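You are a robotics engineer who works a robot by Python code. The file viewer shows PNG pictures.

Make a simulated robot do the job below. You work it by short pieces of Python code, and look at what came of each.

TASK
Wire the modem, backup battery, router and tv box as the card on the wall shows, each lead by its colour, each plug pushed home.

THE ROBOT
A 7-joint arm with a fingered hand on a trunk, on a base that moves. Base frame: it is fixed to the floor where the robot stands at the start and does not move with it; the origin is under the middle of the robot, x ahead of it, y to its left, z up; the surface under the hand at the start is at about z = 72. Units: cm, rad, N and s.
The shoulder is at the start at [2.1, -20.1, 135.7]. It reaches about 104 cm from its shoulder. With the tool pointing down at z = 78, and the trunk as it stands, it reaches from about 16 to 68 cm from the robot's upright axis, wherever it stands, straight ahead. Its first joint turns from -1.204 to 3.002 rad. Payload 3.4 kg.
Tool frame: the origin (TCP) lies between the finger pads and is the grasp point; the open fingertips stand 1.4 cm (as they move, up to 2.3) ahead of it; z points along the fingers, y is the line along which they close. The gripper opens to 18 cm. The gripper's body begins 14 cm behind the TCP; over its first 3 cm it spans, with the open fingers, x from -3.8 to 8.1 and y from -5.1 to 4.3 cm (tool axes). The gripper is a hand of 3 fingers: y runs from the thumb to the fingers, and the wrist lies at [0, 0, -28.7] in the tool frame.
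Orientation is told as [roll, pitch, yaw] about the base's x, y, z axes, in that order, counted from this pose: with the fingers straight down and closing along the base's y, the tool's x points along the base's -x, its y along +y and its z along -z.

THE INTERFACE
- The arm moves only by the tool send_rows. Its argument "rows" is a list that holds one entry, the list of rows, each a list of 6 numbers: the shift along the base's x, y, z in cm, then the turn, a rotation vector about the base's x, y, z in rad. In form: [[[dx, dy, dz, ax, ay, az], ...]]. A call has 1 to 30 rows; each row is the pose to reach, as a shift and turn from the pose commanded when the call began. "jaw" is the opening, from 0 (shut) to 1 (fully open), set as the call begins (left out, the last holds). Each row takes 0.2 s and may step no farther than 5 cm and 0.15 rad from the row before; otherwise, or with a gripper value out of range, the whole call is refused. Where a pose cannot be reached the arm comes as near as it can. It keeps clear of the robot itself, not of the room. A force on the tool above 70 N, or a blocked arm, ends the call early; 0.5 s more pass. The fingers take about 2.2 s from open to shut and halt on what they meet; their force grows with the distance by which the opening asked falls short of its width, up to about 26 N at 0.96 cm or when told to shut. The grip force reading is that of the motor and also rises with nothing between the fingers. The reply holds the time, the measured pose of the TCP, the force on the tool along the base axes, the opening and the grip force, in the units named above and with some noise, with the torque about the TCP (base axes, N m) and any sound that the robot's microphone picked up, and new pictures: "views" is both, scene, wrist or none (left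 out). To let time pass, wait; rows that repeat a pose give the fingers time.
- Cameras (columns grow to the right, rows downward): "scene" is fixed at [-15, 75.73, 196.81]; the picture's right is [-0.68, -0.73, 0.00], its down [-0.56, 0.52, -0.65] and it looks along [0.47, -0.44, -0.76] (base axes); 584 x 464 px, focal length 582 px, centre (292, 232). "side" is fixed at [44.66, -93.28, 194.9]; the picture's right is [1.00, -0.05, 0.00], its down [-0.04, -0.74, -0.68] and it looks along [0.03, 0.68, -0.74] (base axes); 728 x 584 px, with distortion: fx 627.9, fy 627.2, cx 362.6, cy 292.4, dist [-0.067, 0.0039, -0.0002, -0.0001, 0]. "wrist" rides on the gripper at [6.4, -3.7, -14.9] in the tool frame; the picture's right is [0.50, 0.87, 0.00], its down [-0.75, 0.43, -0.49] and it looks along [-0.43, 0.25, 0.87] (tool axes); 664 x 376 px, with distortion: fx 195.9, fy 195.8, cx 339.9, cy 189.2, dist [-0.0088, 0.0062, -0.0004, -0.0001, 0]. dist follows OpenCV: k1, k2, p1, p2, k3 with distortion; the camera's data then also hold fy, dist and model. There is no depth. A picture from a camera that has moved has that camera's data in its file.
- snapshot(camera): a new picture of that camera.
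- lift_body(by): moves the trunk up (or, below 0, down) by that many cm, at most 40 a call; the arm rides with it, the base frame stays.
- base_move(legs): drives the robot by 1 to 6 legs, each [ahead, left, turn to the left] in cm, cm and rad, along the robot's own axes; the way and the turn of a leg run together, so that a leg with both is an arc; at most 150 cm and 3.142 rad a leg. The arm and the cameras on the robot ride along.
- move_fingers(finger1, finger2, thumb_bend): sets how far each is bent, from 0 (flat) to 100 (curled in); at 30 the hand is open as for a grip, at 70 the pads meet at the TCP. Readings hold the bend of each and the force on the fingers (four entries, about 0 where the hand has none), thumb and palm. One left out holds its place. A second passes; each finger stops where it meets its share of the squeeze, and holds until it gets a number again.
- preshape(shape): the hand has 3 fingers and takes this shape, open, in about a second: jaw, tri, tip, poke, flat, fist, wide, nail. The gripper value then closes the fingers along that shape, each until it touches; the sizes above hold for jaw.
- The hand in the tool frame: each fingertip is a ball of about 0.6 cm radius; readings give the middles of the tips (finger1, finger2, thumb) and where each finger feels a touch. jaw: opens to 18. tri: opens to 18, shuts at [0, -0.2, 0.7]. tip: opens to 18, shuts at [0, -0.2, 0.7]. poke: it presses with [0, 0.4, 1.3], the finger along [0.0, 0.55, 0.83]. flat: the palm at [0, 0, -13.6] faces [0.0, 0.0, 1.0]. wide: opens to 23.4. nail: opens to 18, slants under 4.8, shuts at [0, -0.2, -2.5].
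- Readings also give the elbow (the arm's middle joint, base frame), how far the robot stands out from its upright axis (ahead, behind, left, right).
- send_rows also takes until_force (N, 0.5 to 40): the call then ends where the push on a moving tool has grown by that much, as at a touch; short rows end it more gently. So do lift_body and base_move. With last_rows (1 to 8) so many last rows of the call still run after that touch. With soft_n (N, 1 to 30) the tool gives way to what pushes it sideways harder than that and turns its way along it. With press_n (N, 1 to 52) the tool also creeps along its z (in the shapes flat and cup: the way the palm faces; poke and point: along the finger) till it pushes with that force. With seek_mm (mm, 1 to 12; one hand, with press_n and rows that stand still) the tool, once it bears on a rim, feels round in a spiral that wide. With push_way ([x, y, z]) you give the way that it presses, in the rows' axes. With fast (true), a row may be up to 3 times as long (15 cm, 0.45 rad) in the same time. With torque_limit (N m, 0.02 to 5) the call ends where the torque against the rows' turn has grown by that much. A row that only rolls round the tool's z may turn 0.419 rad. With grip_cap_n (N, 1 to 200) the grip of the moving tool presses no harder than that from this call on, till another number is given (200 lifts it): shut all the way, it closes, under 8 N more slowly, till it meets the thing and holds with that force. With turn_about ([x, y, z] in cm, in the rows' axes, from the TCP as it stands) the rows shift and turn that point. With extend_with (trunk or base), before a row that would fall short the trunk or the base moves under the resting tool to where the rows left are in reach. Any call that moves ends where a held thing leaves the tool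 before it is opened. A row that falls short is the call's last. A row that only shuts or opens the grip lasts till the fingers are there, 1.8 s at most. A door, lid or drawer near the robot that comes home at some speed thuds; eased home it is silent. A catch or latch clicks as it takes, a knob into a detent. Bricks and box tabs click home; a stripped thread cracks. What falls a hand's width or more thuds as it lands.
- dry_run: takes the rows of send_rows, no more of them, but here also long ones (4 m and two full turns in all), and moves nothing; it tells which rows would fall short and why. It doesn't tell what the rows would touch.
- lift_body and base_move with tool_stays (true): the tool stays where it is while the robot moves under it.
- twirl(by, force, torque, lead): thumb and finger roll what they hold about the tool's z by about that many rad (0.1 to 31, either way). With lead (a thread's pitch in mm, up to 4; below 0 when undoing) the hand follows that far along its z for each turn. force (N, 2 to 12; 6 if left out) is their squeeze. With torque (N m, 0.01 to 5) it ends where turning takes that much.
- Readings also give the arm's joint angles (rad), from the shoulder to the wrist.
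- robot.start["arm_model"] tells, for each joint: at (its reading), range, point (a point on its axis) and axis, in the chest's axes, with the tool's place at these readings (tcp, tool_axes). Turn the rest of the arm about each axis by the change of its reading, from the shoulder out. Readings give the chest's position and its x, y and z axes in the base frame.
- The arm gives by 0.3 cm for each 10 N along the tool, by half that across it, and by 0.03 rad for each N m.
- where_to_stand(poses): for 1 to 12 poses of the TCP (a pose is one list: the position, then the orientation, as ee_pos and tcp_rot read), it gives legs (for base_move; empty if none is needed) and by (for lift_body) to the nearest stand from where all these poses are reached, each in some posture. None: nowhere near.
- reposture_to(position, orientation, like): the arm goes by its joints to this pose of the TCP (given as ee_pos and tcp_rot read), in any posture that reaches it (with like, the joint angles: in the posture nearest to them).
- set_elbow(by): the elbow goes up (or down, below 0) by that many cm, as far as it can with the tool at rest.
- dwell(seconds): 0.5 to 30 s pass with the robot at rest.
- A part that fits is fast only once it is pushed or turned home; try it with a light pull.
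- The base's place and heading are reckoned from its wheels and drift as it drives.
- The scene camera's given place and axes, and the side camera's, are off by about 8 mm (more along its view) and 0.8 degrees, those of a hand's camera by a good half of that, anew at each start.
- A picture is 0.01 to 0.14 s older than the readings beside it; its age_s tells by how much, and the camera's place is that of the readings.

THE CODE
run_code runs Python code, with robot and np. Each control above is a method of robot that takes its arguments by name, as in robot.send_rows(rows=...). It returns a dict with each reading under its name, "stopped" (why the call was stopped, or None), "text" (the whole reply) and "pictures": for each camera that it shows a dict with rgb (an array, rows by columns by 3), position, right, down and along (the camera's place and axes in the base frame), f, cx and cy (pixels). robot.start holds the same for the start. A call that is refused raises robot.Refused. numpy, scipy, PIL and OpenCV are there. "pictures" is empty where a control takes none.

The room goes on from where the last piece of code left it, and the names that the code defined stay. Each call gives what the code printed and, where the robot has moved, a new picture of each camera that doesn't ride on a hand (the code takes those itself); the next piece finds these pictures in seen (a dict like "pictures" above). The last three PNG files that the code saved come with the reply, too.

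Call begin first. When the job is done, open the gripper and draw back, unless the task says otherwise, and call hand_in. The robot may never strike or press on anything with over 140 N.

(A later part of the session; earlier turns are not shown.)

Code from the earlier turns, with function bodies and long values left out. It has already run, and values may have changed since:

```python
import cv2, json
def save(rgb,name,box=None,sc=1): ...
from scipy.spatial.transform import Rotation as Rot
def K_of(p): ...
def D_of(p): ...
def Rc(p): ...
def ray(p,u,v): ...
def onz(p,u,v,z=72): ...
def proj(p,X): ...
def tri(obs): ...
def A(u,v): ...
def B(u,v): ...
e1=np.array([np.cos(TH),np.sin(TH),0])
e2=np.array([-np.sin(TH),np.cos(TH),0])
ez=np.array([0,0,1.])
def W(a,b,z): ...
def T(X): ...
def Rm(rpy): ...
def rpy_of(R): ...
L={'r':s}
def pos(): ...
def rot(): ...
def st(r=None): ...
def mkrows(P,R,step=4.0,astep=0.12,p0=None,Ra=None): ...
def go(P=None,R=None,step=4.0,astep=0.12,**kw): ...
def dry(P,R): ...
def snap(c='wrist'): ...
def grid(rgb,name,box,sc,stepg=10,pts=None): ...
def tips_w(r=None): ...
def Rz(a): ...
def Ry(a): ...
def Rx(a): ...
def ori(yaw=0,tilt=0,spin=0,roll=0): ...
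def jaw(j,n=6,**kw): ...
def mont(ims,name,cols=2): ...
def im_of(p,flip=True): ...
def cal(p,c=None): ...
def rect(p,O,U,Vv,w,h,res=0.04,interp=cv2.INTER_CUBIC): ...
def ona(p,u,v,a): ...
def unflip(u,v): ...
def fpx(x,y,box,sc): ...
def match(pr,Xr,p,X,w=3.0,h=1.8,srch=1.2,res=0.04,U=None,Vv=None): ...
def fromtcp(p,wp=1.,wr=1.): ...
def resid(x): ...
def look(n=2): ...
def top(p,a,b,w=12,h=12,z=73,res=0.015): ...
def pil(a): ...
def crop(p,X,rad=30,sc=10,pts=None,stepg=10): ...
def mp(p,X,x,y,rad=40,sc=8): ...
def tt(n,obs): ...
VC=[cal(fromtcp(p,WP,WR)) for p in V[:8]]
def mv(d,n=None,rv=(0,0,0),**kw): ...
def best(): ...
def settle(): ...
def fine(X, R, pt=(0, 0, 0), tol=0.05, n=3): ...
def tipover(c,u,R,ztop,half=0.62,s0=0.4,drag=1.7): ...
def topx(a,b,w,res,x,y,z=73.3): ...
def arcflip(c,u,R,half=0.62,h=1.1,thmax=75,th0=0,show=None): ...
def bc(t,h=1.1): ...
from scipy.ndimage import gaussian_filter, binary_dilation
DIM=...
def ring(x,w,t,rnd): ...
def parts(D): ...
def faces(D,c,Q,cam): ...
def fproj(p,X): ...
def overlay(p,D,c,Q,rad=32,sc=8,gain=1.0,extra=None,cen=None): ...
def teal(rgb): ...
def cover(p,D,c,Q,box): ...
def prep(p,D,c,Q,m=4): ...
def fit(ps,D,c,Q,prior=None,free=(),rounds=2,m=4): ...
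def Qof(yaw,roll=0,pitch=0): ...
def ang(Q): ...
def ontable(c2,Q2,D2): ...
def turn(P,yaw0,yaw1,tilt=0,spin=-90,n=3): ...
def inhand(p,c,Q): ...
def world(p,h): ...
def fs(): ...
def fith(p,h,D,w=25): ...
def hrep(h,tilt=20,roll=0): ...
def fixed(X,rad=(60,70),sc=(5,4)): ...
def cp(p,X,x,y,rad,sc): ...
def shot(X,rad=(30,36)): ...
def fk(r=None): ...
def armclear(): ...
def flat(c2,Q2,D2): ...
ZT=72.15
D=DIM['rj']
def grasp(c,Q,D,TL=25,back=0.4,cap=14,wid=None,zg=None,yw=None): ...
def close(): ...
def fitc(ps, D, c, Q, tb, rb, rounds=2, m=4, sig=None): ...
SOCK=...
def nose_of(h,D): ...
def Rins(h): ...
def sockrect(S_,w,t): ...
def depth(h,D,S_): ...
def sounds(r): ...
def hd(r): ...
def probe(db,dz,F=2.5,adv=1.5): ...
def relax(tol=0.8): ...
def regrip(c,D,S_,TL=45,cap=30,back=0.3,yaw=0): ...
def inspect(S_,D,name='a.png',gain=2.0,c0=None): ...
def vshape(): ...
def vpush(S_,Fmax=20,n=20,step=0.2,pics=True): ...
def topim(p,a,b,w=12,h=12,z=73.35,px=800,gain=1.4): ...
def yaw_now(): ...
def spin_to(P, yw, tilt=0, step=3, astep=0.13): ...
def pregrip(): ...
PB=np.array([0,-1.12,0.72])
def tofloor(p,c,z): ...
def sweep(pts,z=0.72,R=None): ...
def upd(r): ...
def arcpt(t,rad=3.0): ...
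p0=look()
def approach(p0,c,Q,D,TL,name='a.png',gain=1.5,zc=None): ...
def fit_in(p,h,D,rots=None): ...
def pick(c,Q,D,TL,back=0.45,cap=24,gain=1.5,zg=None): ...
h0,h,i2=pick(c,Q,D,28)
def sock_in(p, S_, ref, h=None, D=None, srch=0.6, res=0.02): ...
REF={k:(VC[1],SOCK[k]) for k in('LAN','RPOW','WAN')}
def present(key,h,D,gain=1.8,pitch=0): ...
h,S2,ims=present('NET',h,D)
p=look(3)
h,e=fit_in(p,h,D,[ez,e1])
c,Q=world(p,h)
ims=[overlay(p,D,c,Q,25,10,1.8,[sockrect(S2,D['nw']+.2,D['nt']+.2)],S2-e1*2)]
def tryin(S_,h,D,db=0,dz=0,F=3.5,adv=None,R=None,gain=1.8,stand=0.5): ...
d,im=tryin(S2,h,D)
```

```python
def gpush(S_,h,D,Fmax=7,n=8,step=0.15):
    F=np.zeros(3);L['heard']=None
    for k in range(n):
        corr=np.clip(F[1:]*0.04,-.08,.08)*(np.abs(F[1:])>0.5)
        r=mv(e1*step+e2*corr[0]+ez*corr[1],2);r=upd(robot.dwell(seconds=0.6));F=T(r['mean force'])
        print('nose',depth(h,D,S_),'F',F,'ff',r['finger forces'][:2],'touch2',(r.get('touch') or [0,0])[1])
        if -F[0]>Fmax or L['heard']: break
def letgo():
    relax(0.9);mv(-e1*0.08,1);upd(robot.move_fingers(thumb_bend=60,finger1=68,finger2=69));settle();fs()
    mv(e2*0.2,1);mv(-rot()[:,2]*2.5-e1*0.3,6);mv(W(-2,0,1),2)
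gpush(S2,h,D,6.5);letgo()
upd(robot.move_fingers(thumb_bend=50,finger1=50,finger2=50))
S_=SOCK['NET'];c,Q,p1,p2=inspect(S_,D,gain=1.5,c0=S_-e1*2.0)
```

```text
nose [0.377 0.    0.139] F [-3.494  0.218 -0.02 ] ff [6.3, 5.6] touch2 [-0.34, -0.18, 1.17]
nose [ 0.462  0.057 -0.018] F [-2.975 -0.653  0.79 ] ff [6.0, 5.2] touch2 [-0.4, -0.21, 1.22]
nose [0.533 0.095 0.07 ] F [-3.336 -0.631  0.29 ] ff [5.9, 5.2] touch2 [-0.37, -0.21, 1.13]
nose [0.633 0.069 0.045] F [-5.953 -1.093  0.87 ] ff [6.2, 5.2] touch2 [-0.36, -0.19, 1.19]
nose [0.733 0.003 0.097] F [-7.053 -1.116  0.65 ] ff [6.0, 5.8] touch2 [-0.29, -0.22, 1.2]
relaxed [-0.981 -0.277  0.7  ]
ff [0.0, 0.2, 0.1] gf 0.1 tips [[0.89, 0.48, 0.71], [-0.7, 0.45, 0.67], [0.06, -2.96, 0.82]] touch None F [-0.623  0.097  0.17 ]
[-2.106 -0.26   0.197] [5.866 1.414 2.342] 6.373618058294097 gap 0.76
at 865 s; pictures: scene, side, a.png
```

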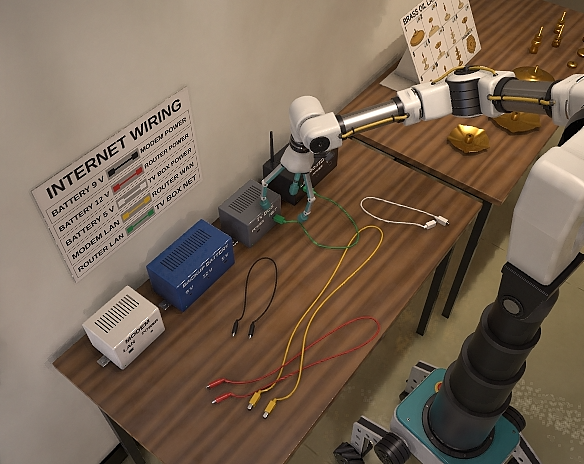

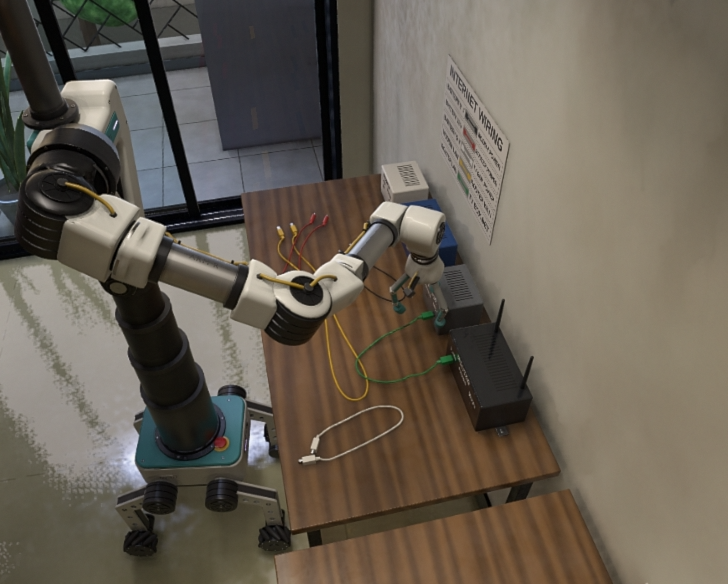

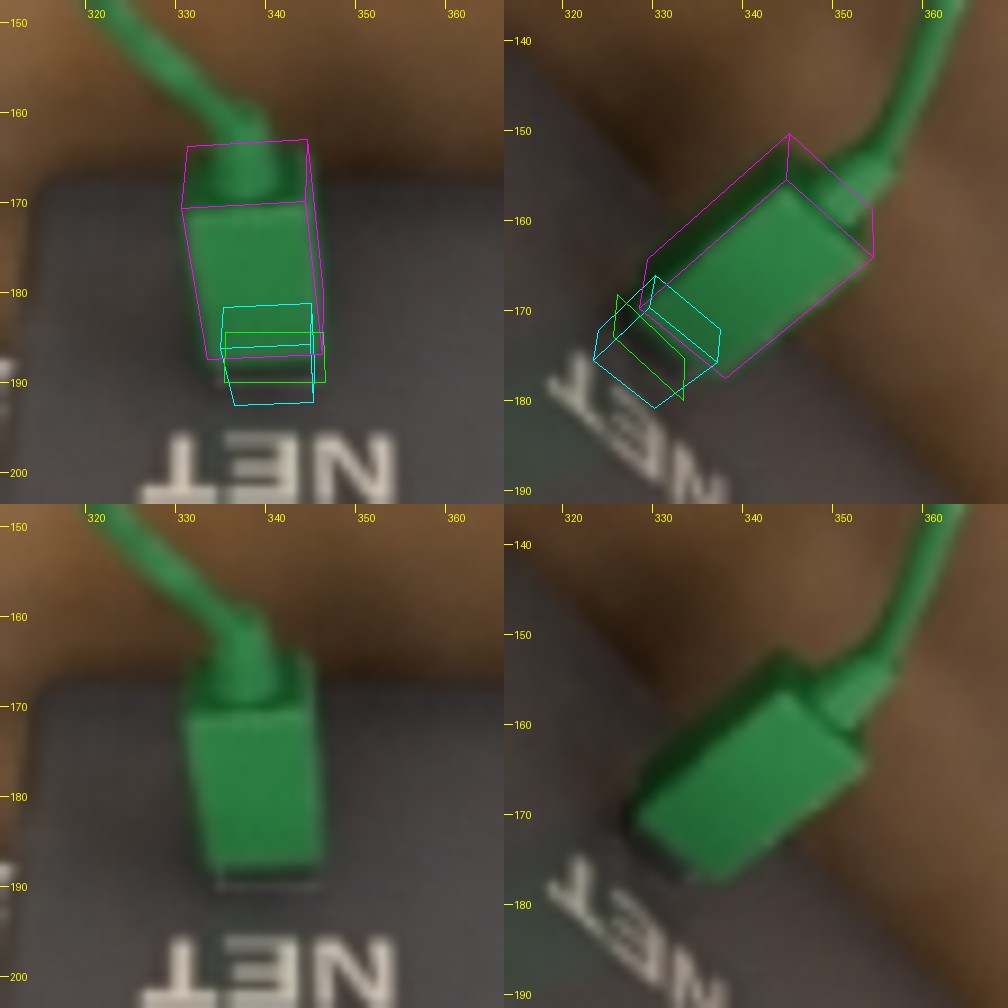

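```python
def vpush(S_,Fmax=20,n=22,step=0.2,after=1):
    F=np.zeros(3);L['heard']=None;cnt=0
    for k in range(n):
        corr=np.clip(F[1:]*0.03,-.06,.06)*(np.abs(F[1:])>0.5)
        r=mv(e1*step+e2*corr[0]+ez*corr[1],2);r=upd(robot.dwell(seconds=0.5));F=T(r['mean force'])
        P,Rt=best();tm=P+Rt@np.mean(r['fingertips'][:2],0)
        print('tips',np.round(T(tm-S_),2),'F',np.round(F,1),'ff',r['finger forces'][:2],'x',r['fingertips'][0][0],r['fingertips'][1][0])
        if L['heard']:
            if cnt>=after or -F[0]>10: break
            cnt+=1
        if -F[0]>Fmax: break
def vplace(S_,c,Q,D,tilt=35,behind=0.85,bend=68):
    go(S_+W(-9,0,8),ori(0,15,-40));vshape()
    if bend!=68: upd(robot.move_fingers(finger1=bend,finger2=bend));settle()
    R=ori(0,tilt,-90);PV=np.mean(L['r']['fingertips'][:2],0)
    rear=c-Q[:,0]*D['L']/2;X=rear-e1*behind;X[2]=(S_[2]*2+rear[2])/3
    go(X+ez*3.5-R@PV,R,step=2);fine(X+ez*2,R,PV,n=2);r=mv(-ez*2,10,until_force=1.5);print(r['stopped'],fine(X,R,PV,n=1));p=look(1);fs();armclear()
    return p
def vback():
    mv(-e1*0.6,4);mv(-e1*0.9,4);mv(-e1*0.3+ez*1.0,3);settle();fs();mv(ez*3.5,4);upd(robot.move_fingers(finger1=50,finger2=50,thumb_bend=50))
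p=vplace(S_,c,Q,D);ims=[overlay(p,D,c,Q,32,8,1.6)]
if np.linalg.norm(L['r']['mean force'])<1.5:
    vpush(S_,17);p=look(1);ims.append(overlay(p,D,c,Q,32,8,1.6))
mont(ims,'b.png')
```

```text
[[0.91, 0.5, 0.77], [-1.02, 0.4, 0.66], [-0.02, -2.88, -2.5]]
None [ 0.083 -0.007  0.075]
ff [0.0, 0.0, 0.0] gf 0.1 tips [[0.91, 0.5, 0.77], [-0.91, 0.52, 0.67], [-0.02, -2.88, -2.5]] touch None F [-0.431 -0.321  0.09 ]
arm clear: table 19.4 wall 31.7 elbow [ 20.1   -28.439 104.747]
tips [-4.13 -0.25  0.15] F [-1.9 -0.2 -0.2] ff [2.2, 0.0] x 1.05 -0.91
tips [-3.96 -0.5   0.07] F [-5.2  1.1  0.5] ff [6.6, 0.4] x 0.57 -1.06
tips [-3.92 -0.35  0.15] F [-7.3  1.3  0.9] ff [5.0, 4.8] x 0.85 -0.81
** EXTRA {'stopped in row 2': 'the held thing left the tool; the commanded pose is now the measured one'}
tips [-3.76 -0.34  0.19] F [-7.1  1.1 -0.5] ff [6.2, 0.6] x 0.56 -1.1
** EXTRA {'stopped in row 2': 'the held thing left the tool; the commanded pose is now the measured one'}
tips [-3.8   0.21  0.32] F [-4.6 -1.2  0.5] ff [5.3, 1.1] x 1.08 -0.52
** EXTRA {'stopped in row 2': 'the held thing left the tool; the commanded pose is now the measured one'}
tips [-3.59  0.21  0.44] F [-0.6 -0.4 -0.2] ff [0.2, 0.7] x 1.04 -1.0
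tips [-3.46 -0.04  0.25] F [-3.3 -0.6  0.8] ff [4.4, 0.5] x 1.0 -1.22
** EXTRA {'heard': 'snap'}
tips [-3.36  0.17  0.35] F [-5.5 -1.2  0.6] ff [0.4, 2.5] x 1.03 -1.05
tips [-3.39  0.17  0.36] F [-8.6  2.2 -0.1] ff [5.0, 6.8] x 0.58 -1.2
at 901 s; pictures: scene, side, b.png
```

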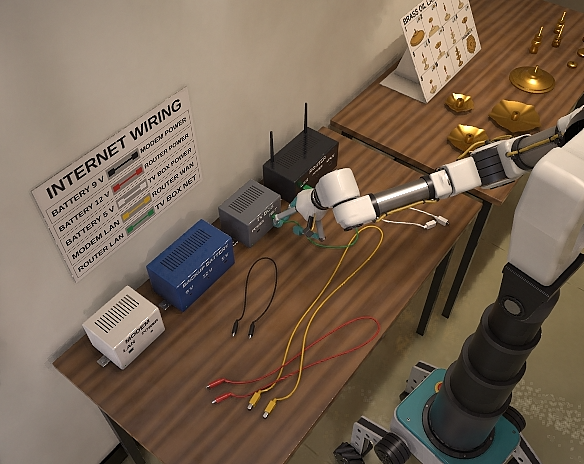

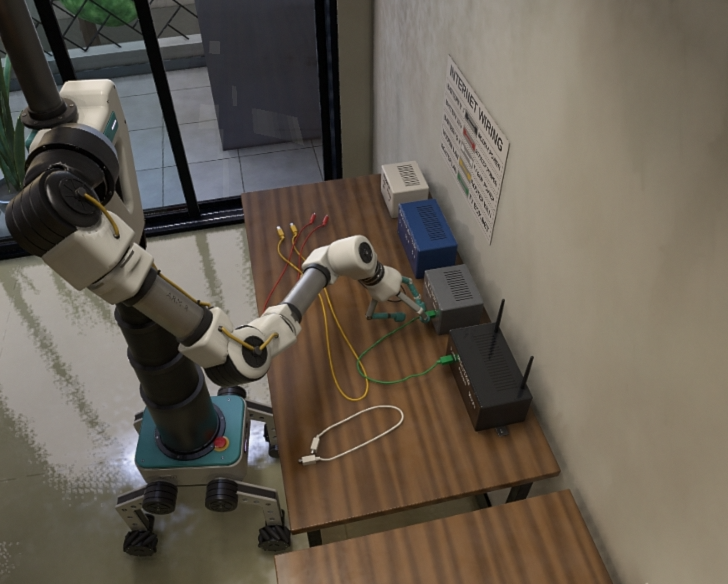

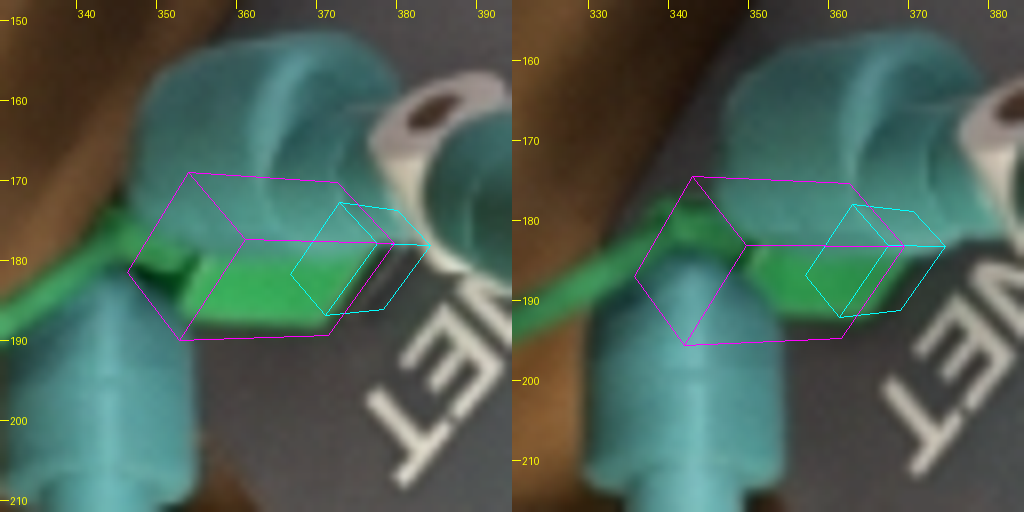

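```python
vback();c,Q,p1,p2=inspect(S_,D,gain=1.6,c0=S_-e1*1.4)
```

```text
** EXTRA {'stopped in row 4': 'the held thing left the tool; the commanded pose is now the measured one'}
ff [0.1, 0.0, 0.0] gf 0.1 tips [[0.94, 0.5, 0.67], [-0.89, 0.57, 0.72], [-0.02, -2.88, -2.5]] touch None F [ 0.349 -0.273 -0.13 ]
[-1.551 -0.038 -0.09 ] [ 2.78  -1.045  3.574] 9.21781901687683 gap 0.20
at 914 s; pictures: scene, side, a.png
```

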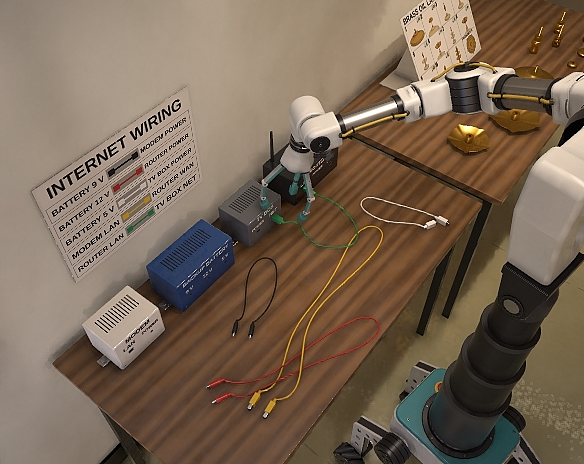

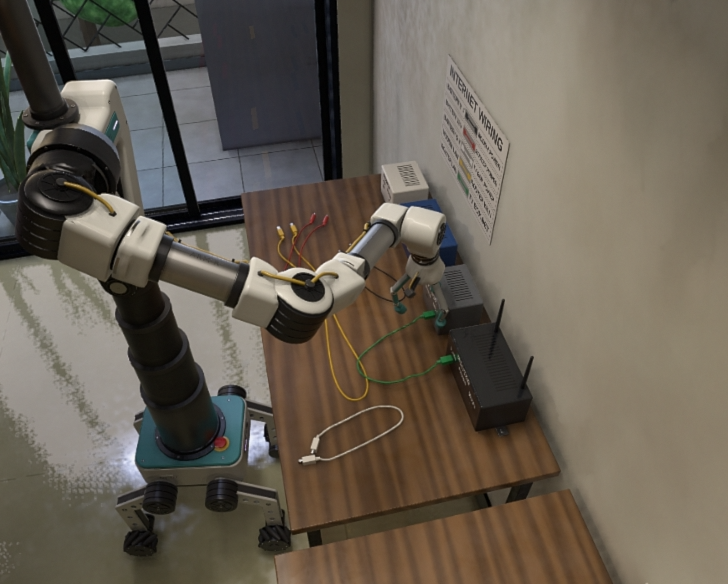

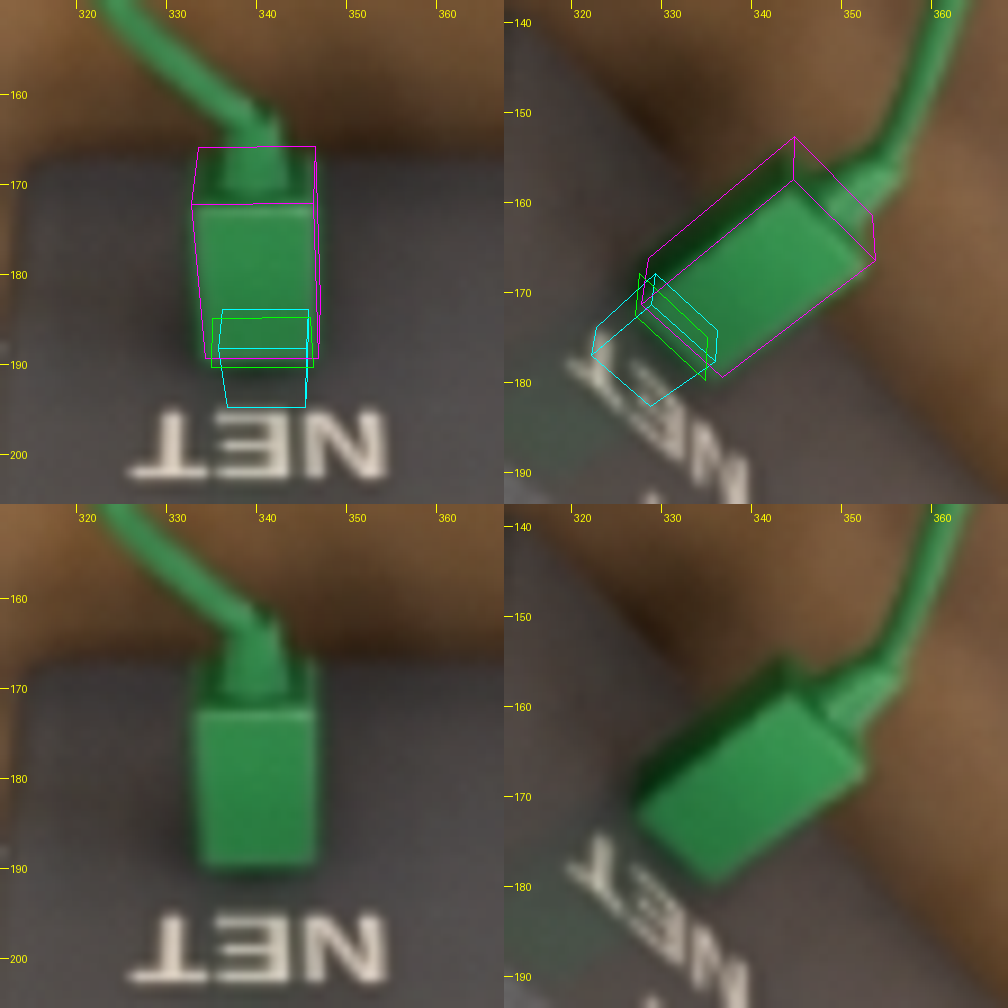

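```python
go(W(50,-15,90),ori(0,5,-30));go(W(34,-31,88),ori(-60,0,0));go(W(32,-33,78.5),ori(-110,0,0));p0=look()
mont([topim(p0,33,-31,14,14,73.7,600,1.2),topim(p0,40,-28,36,36,72.5,600,1.2)],'a.png')
```

```text
at 921 s; pictures: scene, side, a.png
```

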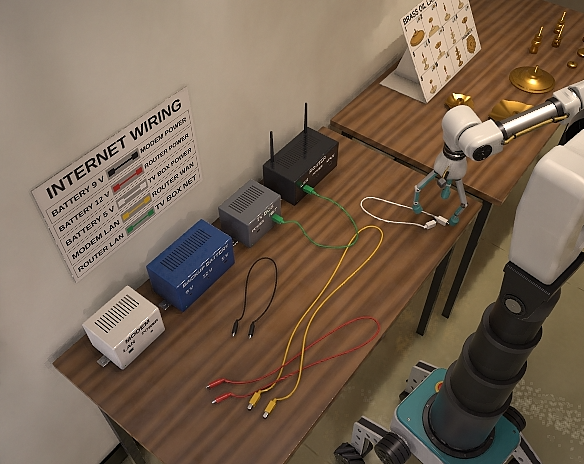

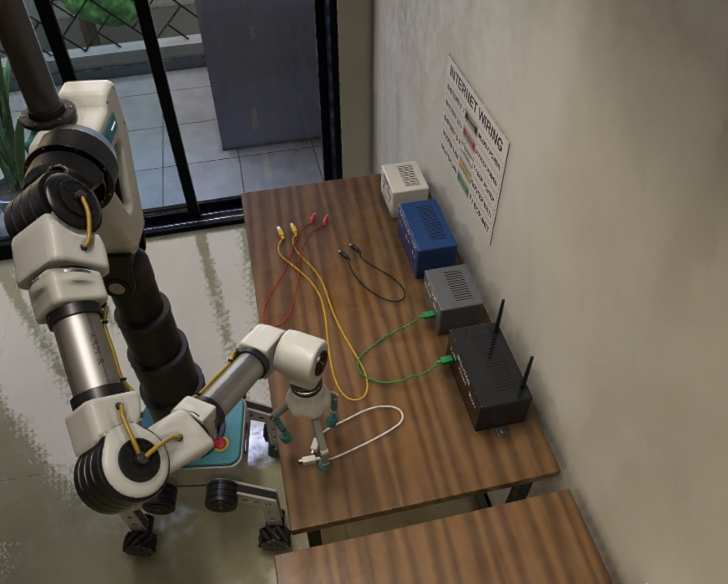

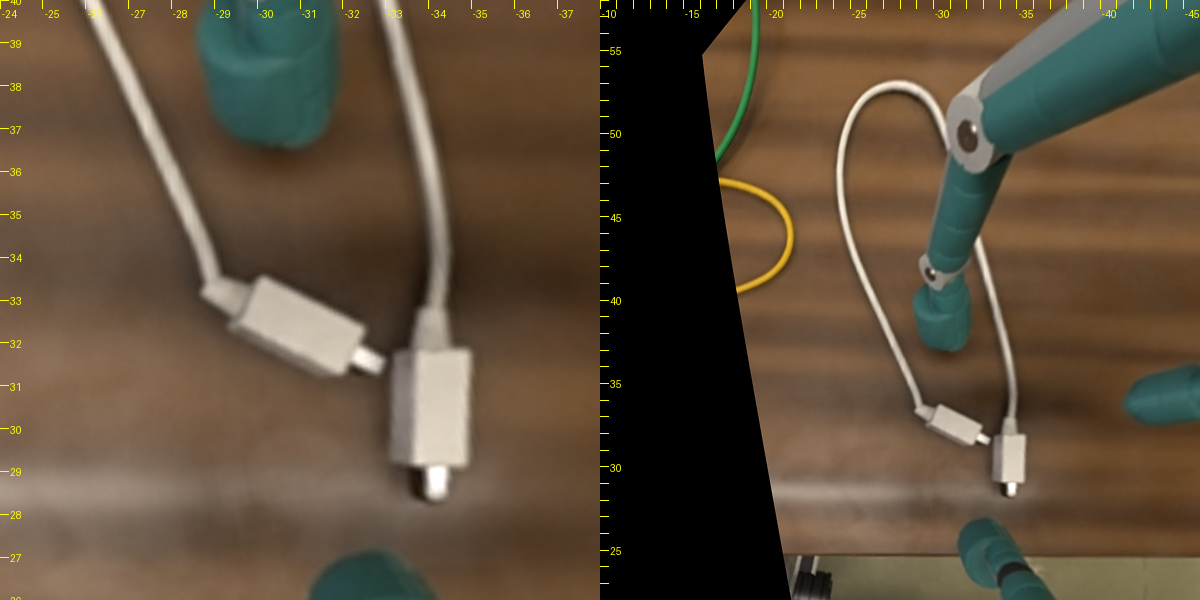

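```python
D=DIM['usb']
def pick_edge(p0,c,Q,D,TL=25,back=0.4,gain=1.2):
    c,Q,ims=approach(p0,c,Q,D,TL,gain=gain,zc=ZT+D['w']/2)
    pa=grasp(c,Q,D,TL=TL,back=back,cap=14,wid=D['t'],zg=ZT+1.03);c1,Q1,e=fitc([pa],D,c,Q,[e1,e2],[ez]);print('seen at',T(c1-c),ang(Q1))
    pb=close();c2,Q2,e=fitc([pb],D,c1+pa['Rt'][:,1]*.2,Q1,[e1,e2],[ez]);h=inhand(pb,c2,Q2);hrep(h,TL)
    mv([0,0,1.5],5);p=look();fs()
    return h,ims+[overlay(pb,D,c2,Q2,30,7,gain),overlay(p,D,*world(p,h),30,7,gain)]
h,ims=pick_edge(p0,W(32.35,-30.95,72.9),Qof(-116,90),D);mont(ims,'a.png',4)
```

```text
turned -7 q7 1.531
arm clear: table 25.7 wall 38.8 elbow [ 14.943 -45.943 112.354]
first [ 32.426 -31.033  72.925] [-116.971    0.      90.   ] near [ 32.394 -31.046  72.925] [-117.664    0.      90.   ] 16.1
at grasp [-0.021  0.001  0.076]
ff [0.1, 0.0, 0.0] gf 0.0 tips [[0.81, 0.45, 0.62], [-0.75, 0.38, 0.66], [0.09, -3.24, 0.83]] touch None F [-0.129  0.073 -0.25 ]
seen at [-0.004  0.074  0.   ] [-118.357    0.      90.   ]
ff [4.8, 4.7, 0.0] gf 8.5 tips [[0.63, 0.19, 0.69], [-0.6, 0.23, 0.64], [-0.03, -1.89, 0.89]] touch [[0.51, -0.23, 0.68], [-0.5, -0.14, 0.7], [-0.01, -1.48, 0.89]] F [0.146 0.198 0.44 ]
in hand c [-0.194 -0.809  1.209] yaw,pitch,roll [-0.24   0.193 89.997]
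ff [4.6, 4.5, 0.0] gf 8.5 tips [[0.63, 0.19, 0.69], [-0.6, 0.23, 0.64], [-0.03, -1.89, 0.89]] touch [[0.46, -0.17, 0.76], [-0.5, -0.2, 0.73], [0.01, -1.46, 0.98]] F [-0.187  0.387  0.07 ]
at 939 s; pictures: scene, side, a.png
```

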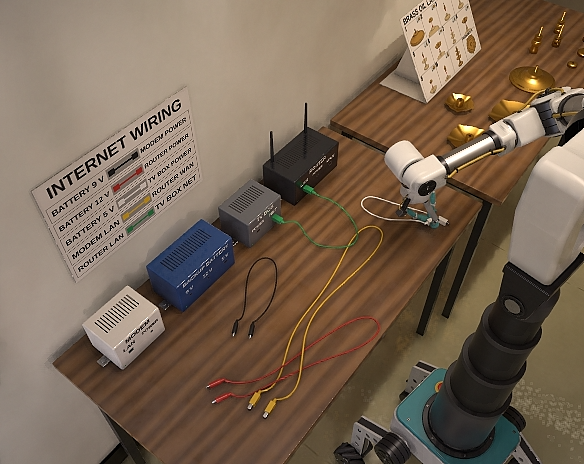

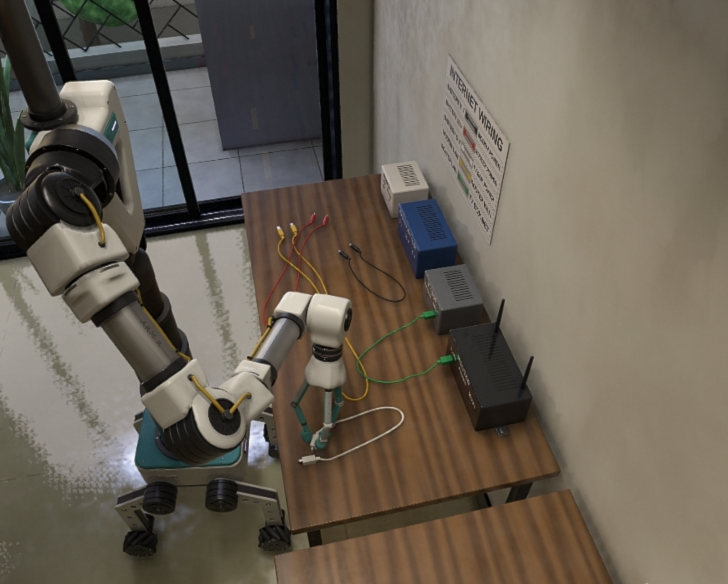

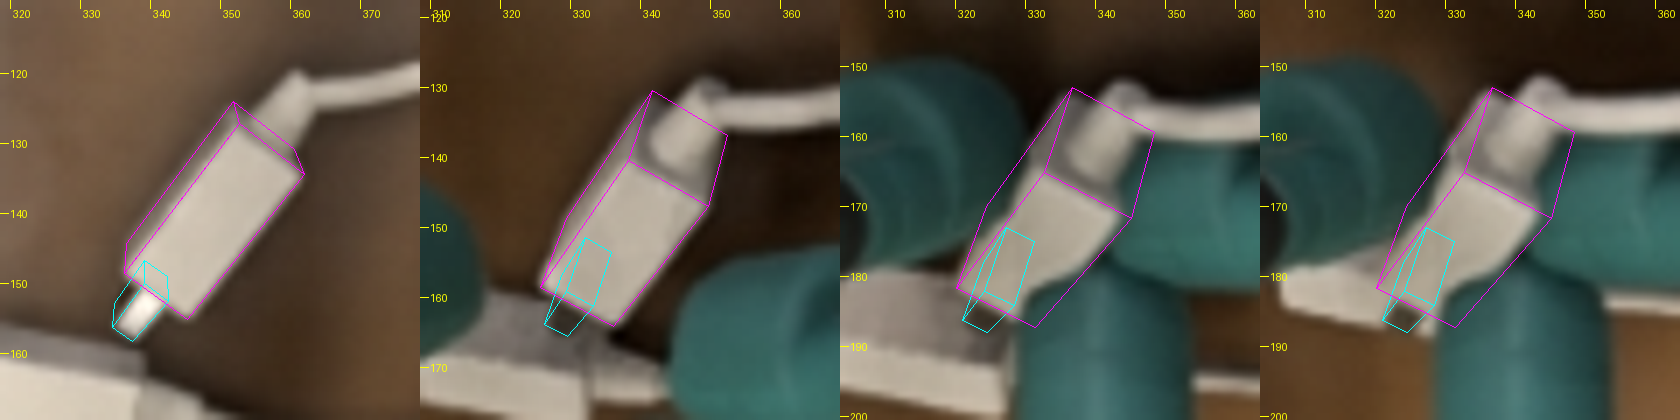

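```python
def stand_R(u,h,lean=12):
    uv=Rz(np.radians(u))@e1;Rn=ori(u-180,-65,0)
    # make the plug exactly upright, then lean
    f=Rn@h[1][:,0];a=np.cross(f,-ez);Rn=Rot.from_rotvec(a).as_matrix()@Rn
    return Rot.from_rotvec(-uv*np.radians(lean)).as_matrix()@Rn
def to_stand(a,b,u,h,D,zc=84):
    Rn=stand_R(u,h);nz=nose_of(h,D);Xn=W(a,b,ZT)
    go(pos()+ez*5,step=1.5)
    spin_to(W(a,b,zc),u-180,0,step=1.5,astep=.09)
    go(W(a,b,zc-1),ori(u-180,-35,0),step=1.5,astep=.08);armclear()
    go(Xn+ez*4-Rn@nz,Rn,step=1,astep=.08);settle();st();armclear();fs()
    return Xn,Rn,nz
Xn,Rn,nz=to_stand(54,-38,30,h,D)
p=look(1);grid(p['rgb'],'a.png',(0,0,664,376),1.5,40)
```

```text
turned -32 q7 1.583
arm clear: table 29.7 wall 37.9 elbow [  5.234 -53.191 116.822]
t 948.6 T [ 53.196 -38.719  79.25 ] rpy [0.473, 1.088, -2.022] F [ 0.364  0.343 -0.6  ] w 0.68 gf 8.4 stop None q [0.271, 1.012, -1.063, 1.564, 0.941, 0.201, 1.285]
arm clear: table 14.3 wall 48.3 elbow [  0.883 -52.113 114.348]
ff [4.6, 4.7, 0.0] gf 8.4 tips [[0.63, 0.19, 0.69], [-0.6, 0.23, 0.64], [-0.03, -1.89, 0.89]] touch [[0.57, -0.16, 0.78], [-0.55, -0.17, 0.78], [-0.07, -1.52, 0.9]] F [ 0.055 -0.385 -0.18 ]
at 950 s; pictures: scene, side, a.png
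```

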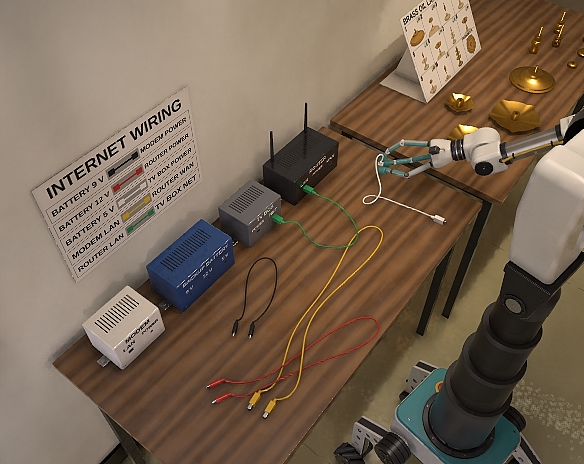

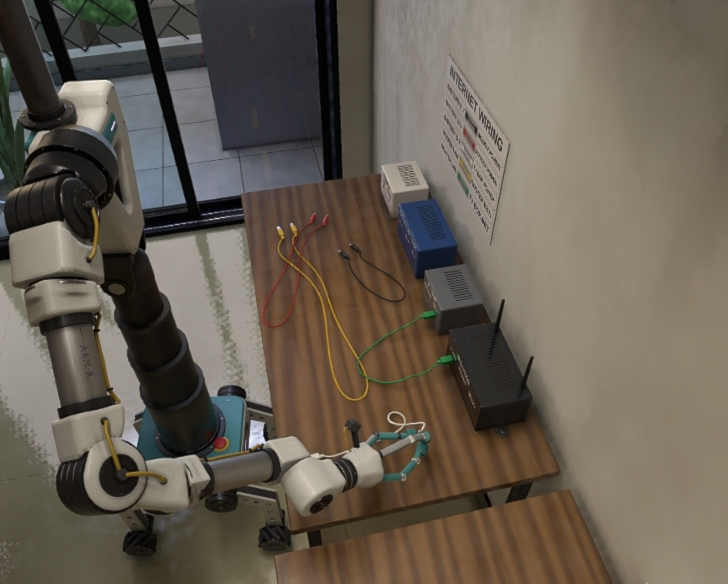

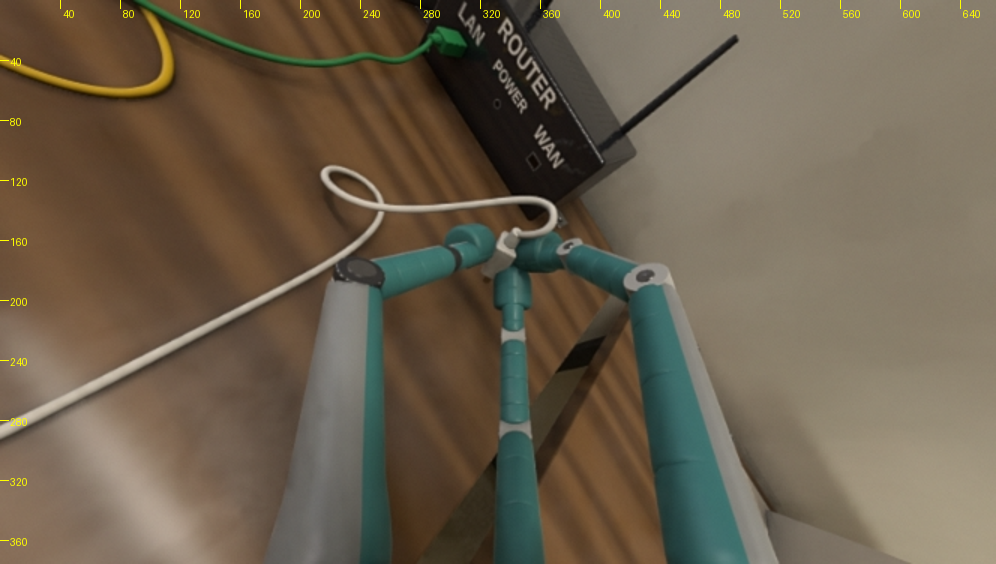

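```python
def topple(Xn,Rn,nz,u):
    fine(Xn+ez*1.2,Rn,nz,n=1);r=mv(-ez*1.4,14,until_force=1.2);settle();P,Rt=best();print(r['stopped'] is not None,'nose',T(P+Rt@nz));fs()
    upd(robot.move_fingers(thumb_bend=42));p=look(1);ims=[crop(p,Xn+ez,60,4)]
    dv=Rz(np.radians(u+90))@e1
    mv(dv*1.6+ez*0.3,8);p=look(1);ims.append(crop(p,Xn+ez,60,4))
    mv(-dv*1.0-Rn[:,2]*1.5+ez*2,4);mv(ez*4,4)
    upd(robot.move_fingers(finger1=50,finger2=50,thumb_bend=50))
    return ims
ims=topple(Xn,Rn,nz,30)
go(W(52,-38,86),ori(-150,-35,0));go(W(50,-36,82),ori(-120,0,0));p0=look()
ims.append(topim(p0,50,-34,24,24,73.3,480,1.2));mont(ims,'a.png',3)
```

```text
True nose [ 54.014 -37.99   72.174]
ff [4.7, 4.7, 0.0] gf 9.3 tips [[0.63, 0.19, 0.69], [-0.46, 0.24, 0.78], [-0.03, -1.89, 0.89]] touch [[0.44, -0.15, 0.77], [-0.54, -0.3, 0.67], [0.02, -1.57, 0.88]] F [-0.263  0.066 -0.33 ]
at 970 s; pictures: scene, side, a.png
```

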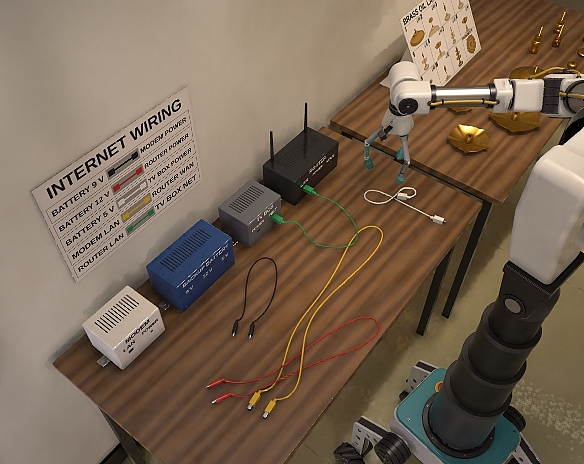

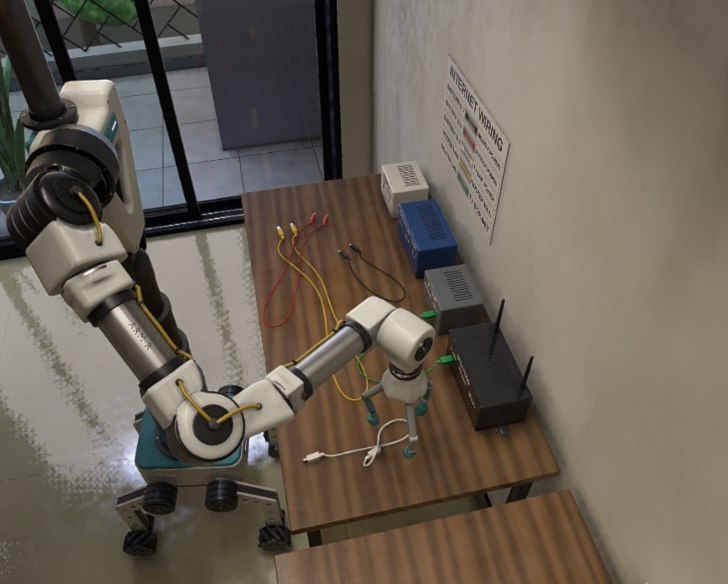

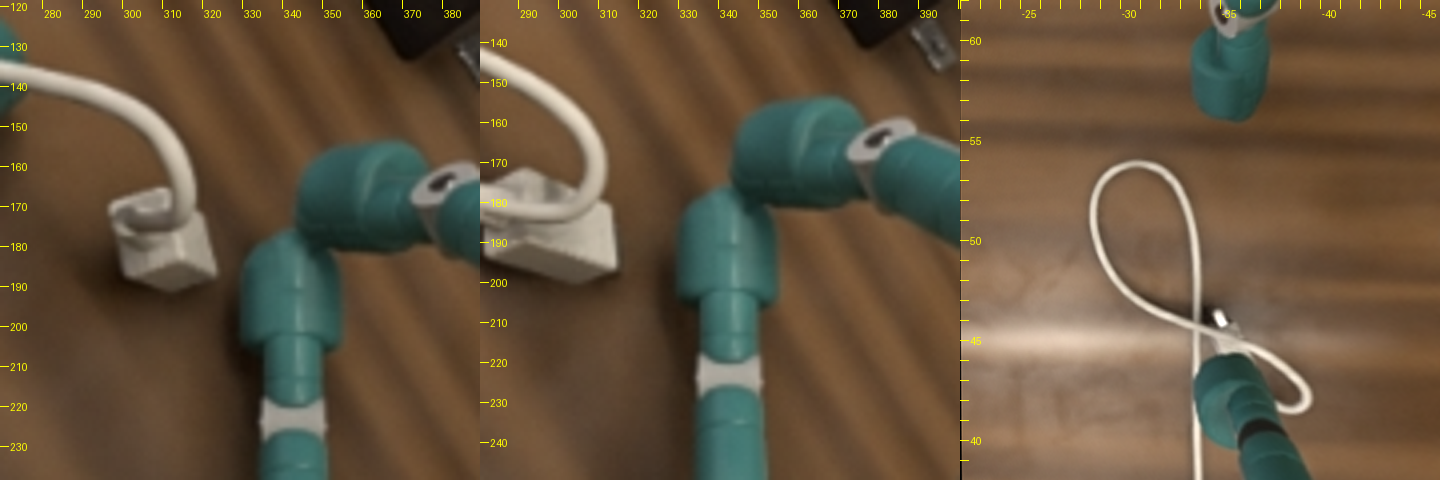

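```python
go(W(42,-34,80),ori(-60,0,0));upd(robot.move_fingers(finger1=42,finger2=42,thumb_bend=42));p0=look()
mont([topim(p0,44,-36,10,10,73.5,600,1.2),topim(p0,42,-33,28,28,72.5,600,1.2)],'a.png')
```

```text
at 975 s; pictures: scene, side, a.png
```

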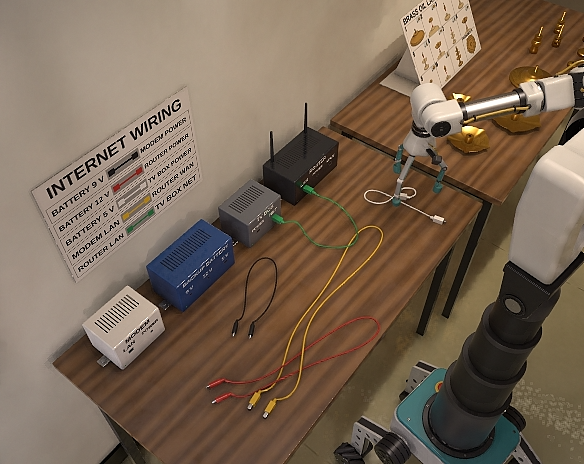

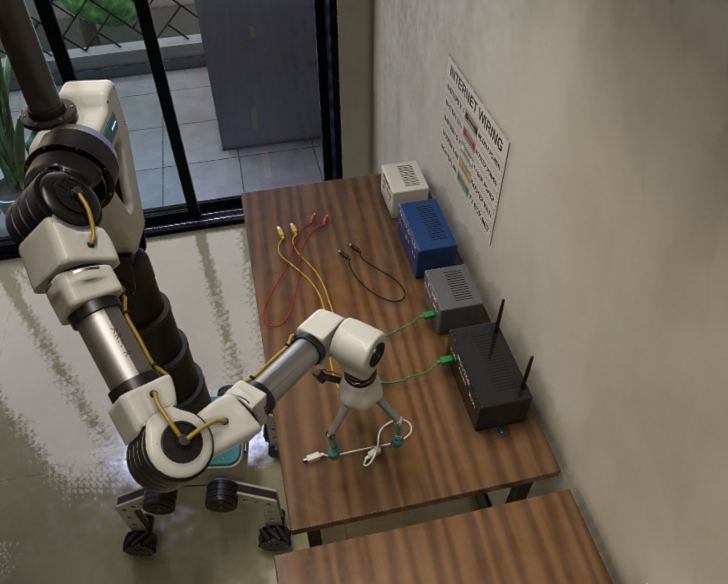

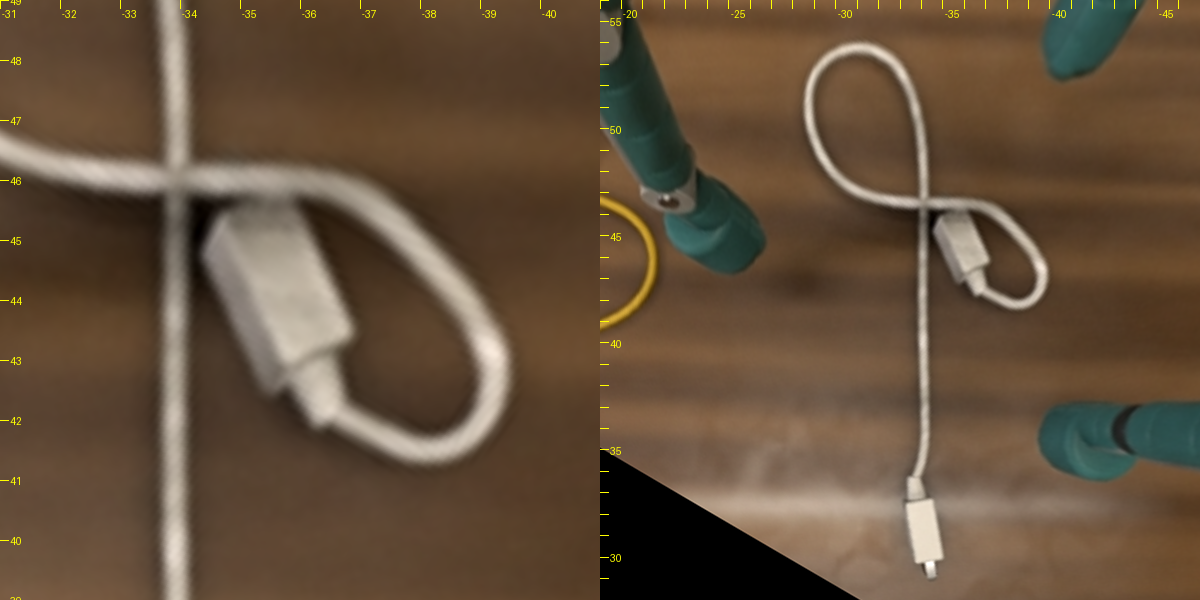

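```python
go(W(34,-34,80),ori(-100,0,0));upd(robot.move_fingers(finger1=50,finger2=50,thumb_bend=50));go(W(31,-34,79),ori(-170,0,0));p0=look()
c=W(31.4,-34.1,72.92);print(T(onz(p0,*proj(p0,c)[0],73)))
h,ims=pick_edge(p0,c,Qof(-171,90),D);mont(ims,'a.png',4)
```

```text
[ 31.42 -34.08  73.  ]
turned -1 q7 2.204
arm clear: table 25.9 wall 34.1 elbow [ 11.092 -47.282 111.534]
first [ 31.471 -33.947  72.925] [-170.558    0.      90.   ] near [ 31.484 -34.018  72.925] [-170.751    0.      90.   ] 12.3
at grasp [0.086 0.22  0.114]
ff [0.1, 0.0, 0.0] gf 0.0 tips [[0.69, 0.44, 0.66], [-0.8, 0.58, 0.66], [0.0, -3.18, 0.66]] touch None F [ 0.169 -0.08  -0.04 ]
seen at [0.058 0.181 0.   ] [-170.623    0.      90.   ]
ff [3.6, 4.2, 0.0] gf 7.1 tips [[0.65, 0.3, 0.69], [-0.61, 0.21, 0.83], [0.03, -1.79, 0.98]] touch [[0.47, -0.14, 0.86], [-0.48, -0.04, 0.8], [-0.05, -1.37, 0.9]] F [ 0.17  -0.425  1.39 ]
in hand c [-0.242 -0.828  1.339] yaw,pitch,roll [-2.157  0.074 90.34 ]
ff [3.5, 4.0, 0.0] gf 7.3 tips [[0.65, 0.3, 0.69], [-0.58, 0.28, 0.69], [0.06, -1.9, 0.91]] touch [[0.5, -0.12, 0.78], [-0.49, -0.03, 0.78], [-0.01, -1.5, 0.88]] F [-0.004 -0.141 -0.19 ]
at 999 s; pictures: scene, side, a.png
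```

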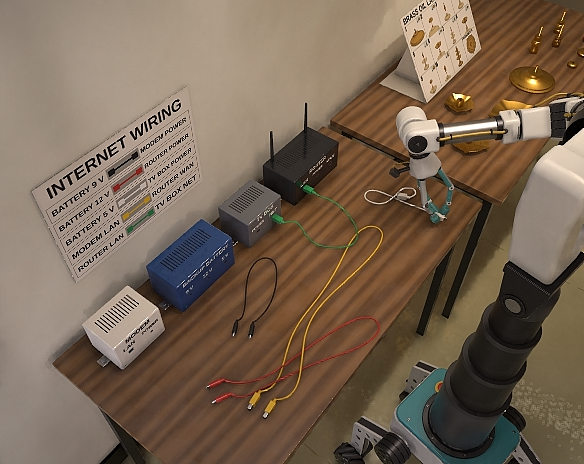

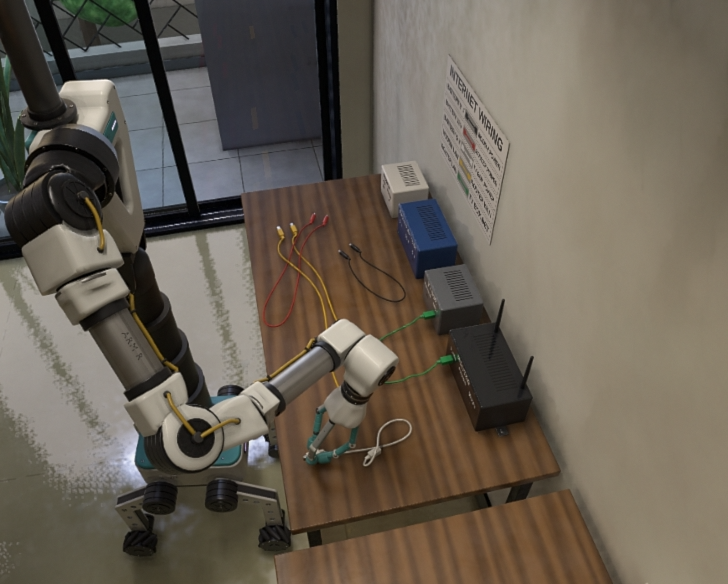

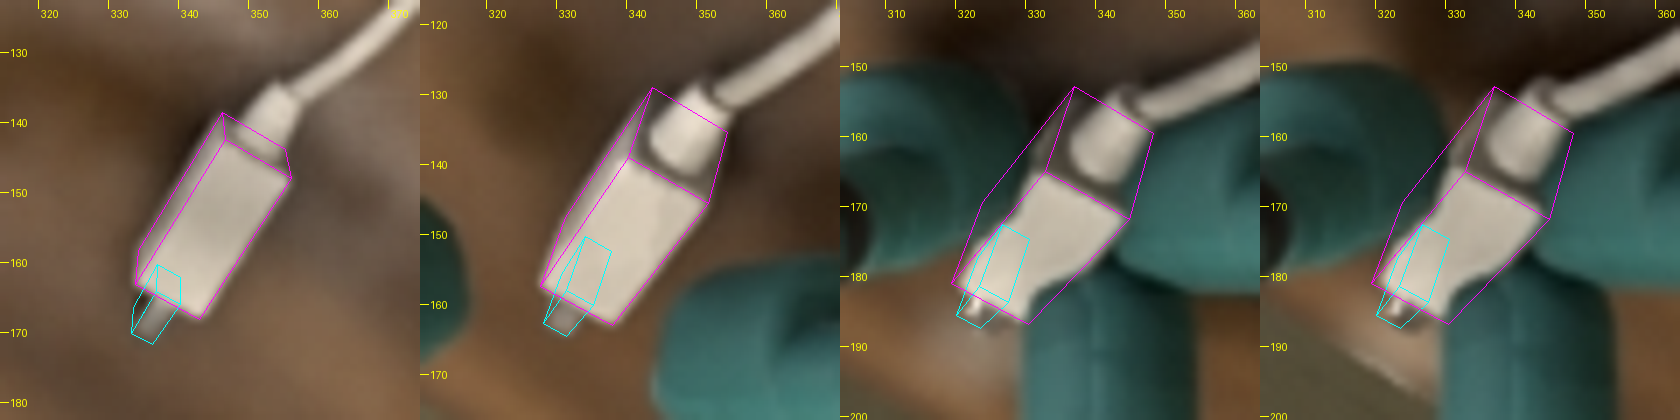

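```python
go(W(38,-32,92),ori(-160,10,0),step=1.2);ims=[]
go(W(42,-31,112),ori(-125,0,0),step=1.0,astep=.06);ims+=fixed(W(45,-33,88),(90,110),(2.5,2.5*90/110))
go(W(46,-31,130),ori(-90,0,0),step=0.8,astep=.06);upd(robot.dwell(seconds=3));fs();st()
ims+=fixed(W(46,-30,98),(90,110),(2.5,2.5*90/110));mont(ims,'a.png',4)
def avg(n,k=6,g=1.0):
    L_=[robot.snapshot(camera=n)['pictures'][n] for i in range(k)];q=dict(L_[0]);q['rgb']=np.mean([x['rgb'] for x in L_],0)*g;return q
qs=[avg('scene'),avg('side')];X=W(46,-27,78)
mont([crop(q,X,30,10) for q in qs],'b.png')
```

```text
ff [3.2, 4.3, 0.1] gf 7.5 tips [[0.65, 0.3, 0.69], [-0.58, 0.28, 0.69], [0.06, -1.9, 0.91]] touch [[0.5, -0.11, 0.77], [-0.5, -0.09, 0.76], [0.05, -1.46, 0.86]] F [ 0.021 -0.054 -0.47 ]
t 1017.2 T [ 45.755 -30.858 129.75 ] rpy [0.002, -0.002, -1.396] F [0.51  0.013 0.2  ] w 0.74 gf 7.5 stop None q [2.016, 0.881, -1.494, 1.92, 1.984, -1.861, 0.934]
at 1017 s; pictures: scene, side, a.png, b.png
```

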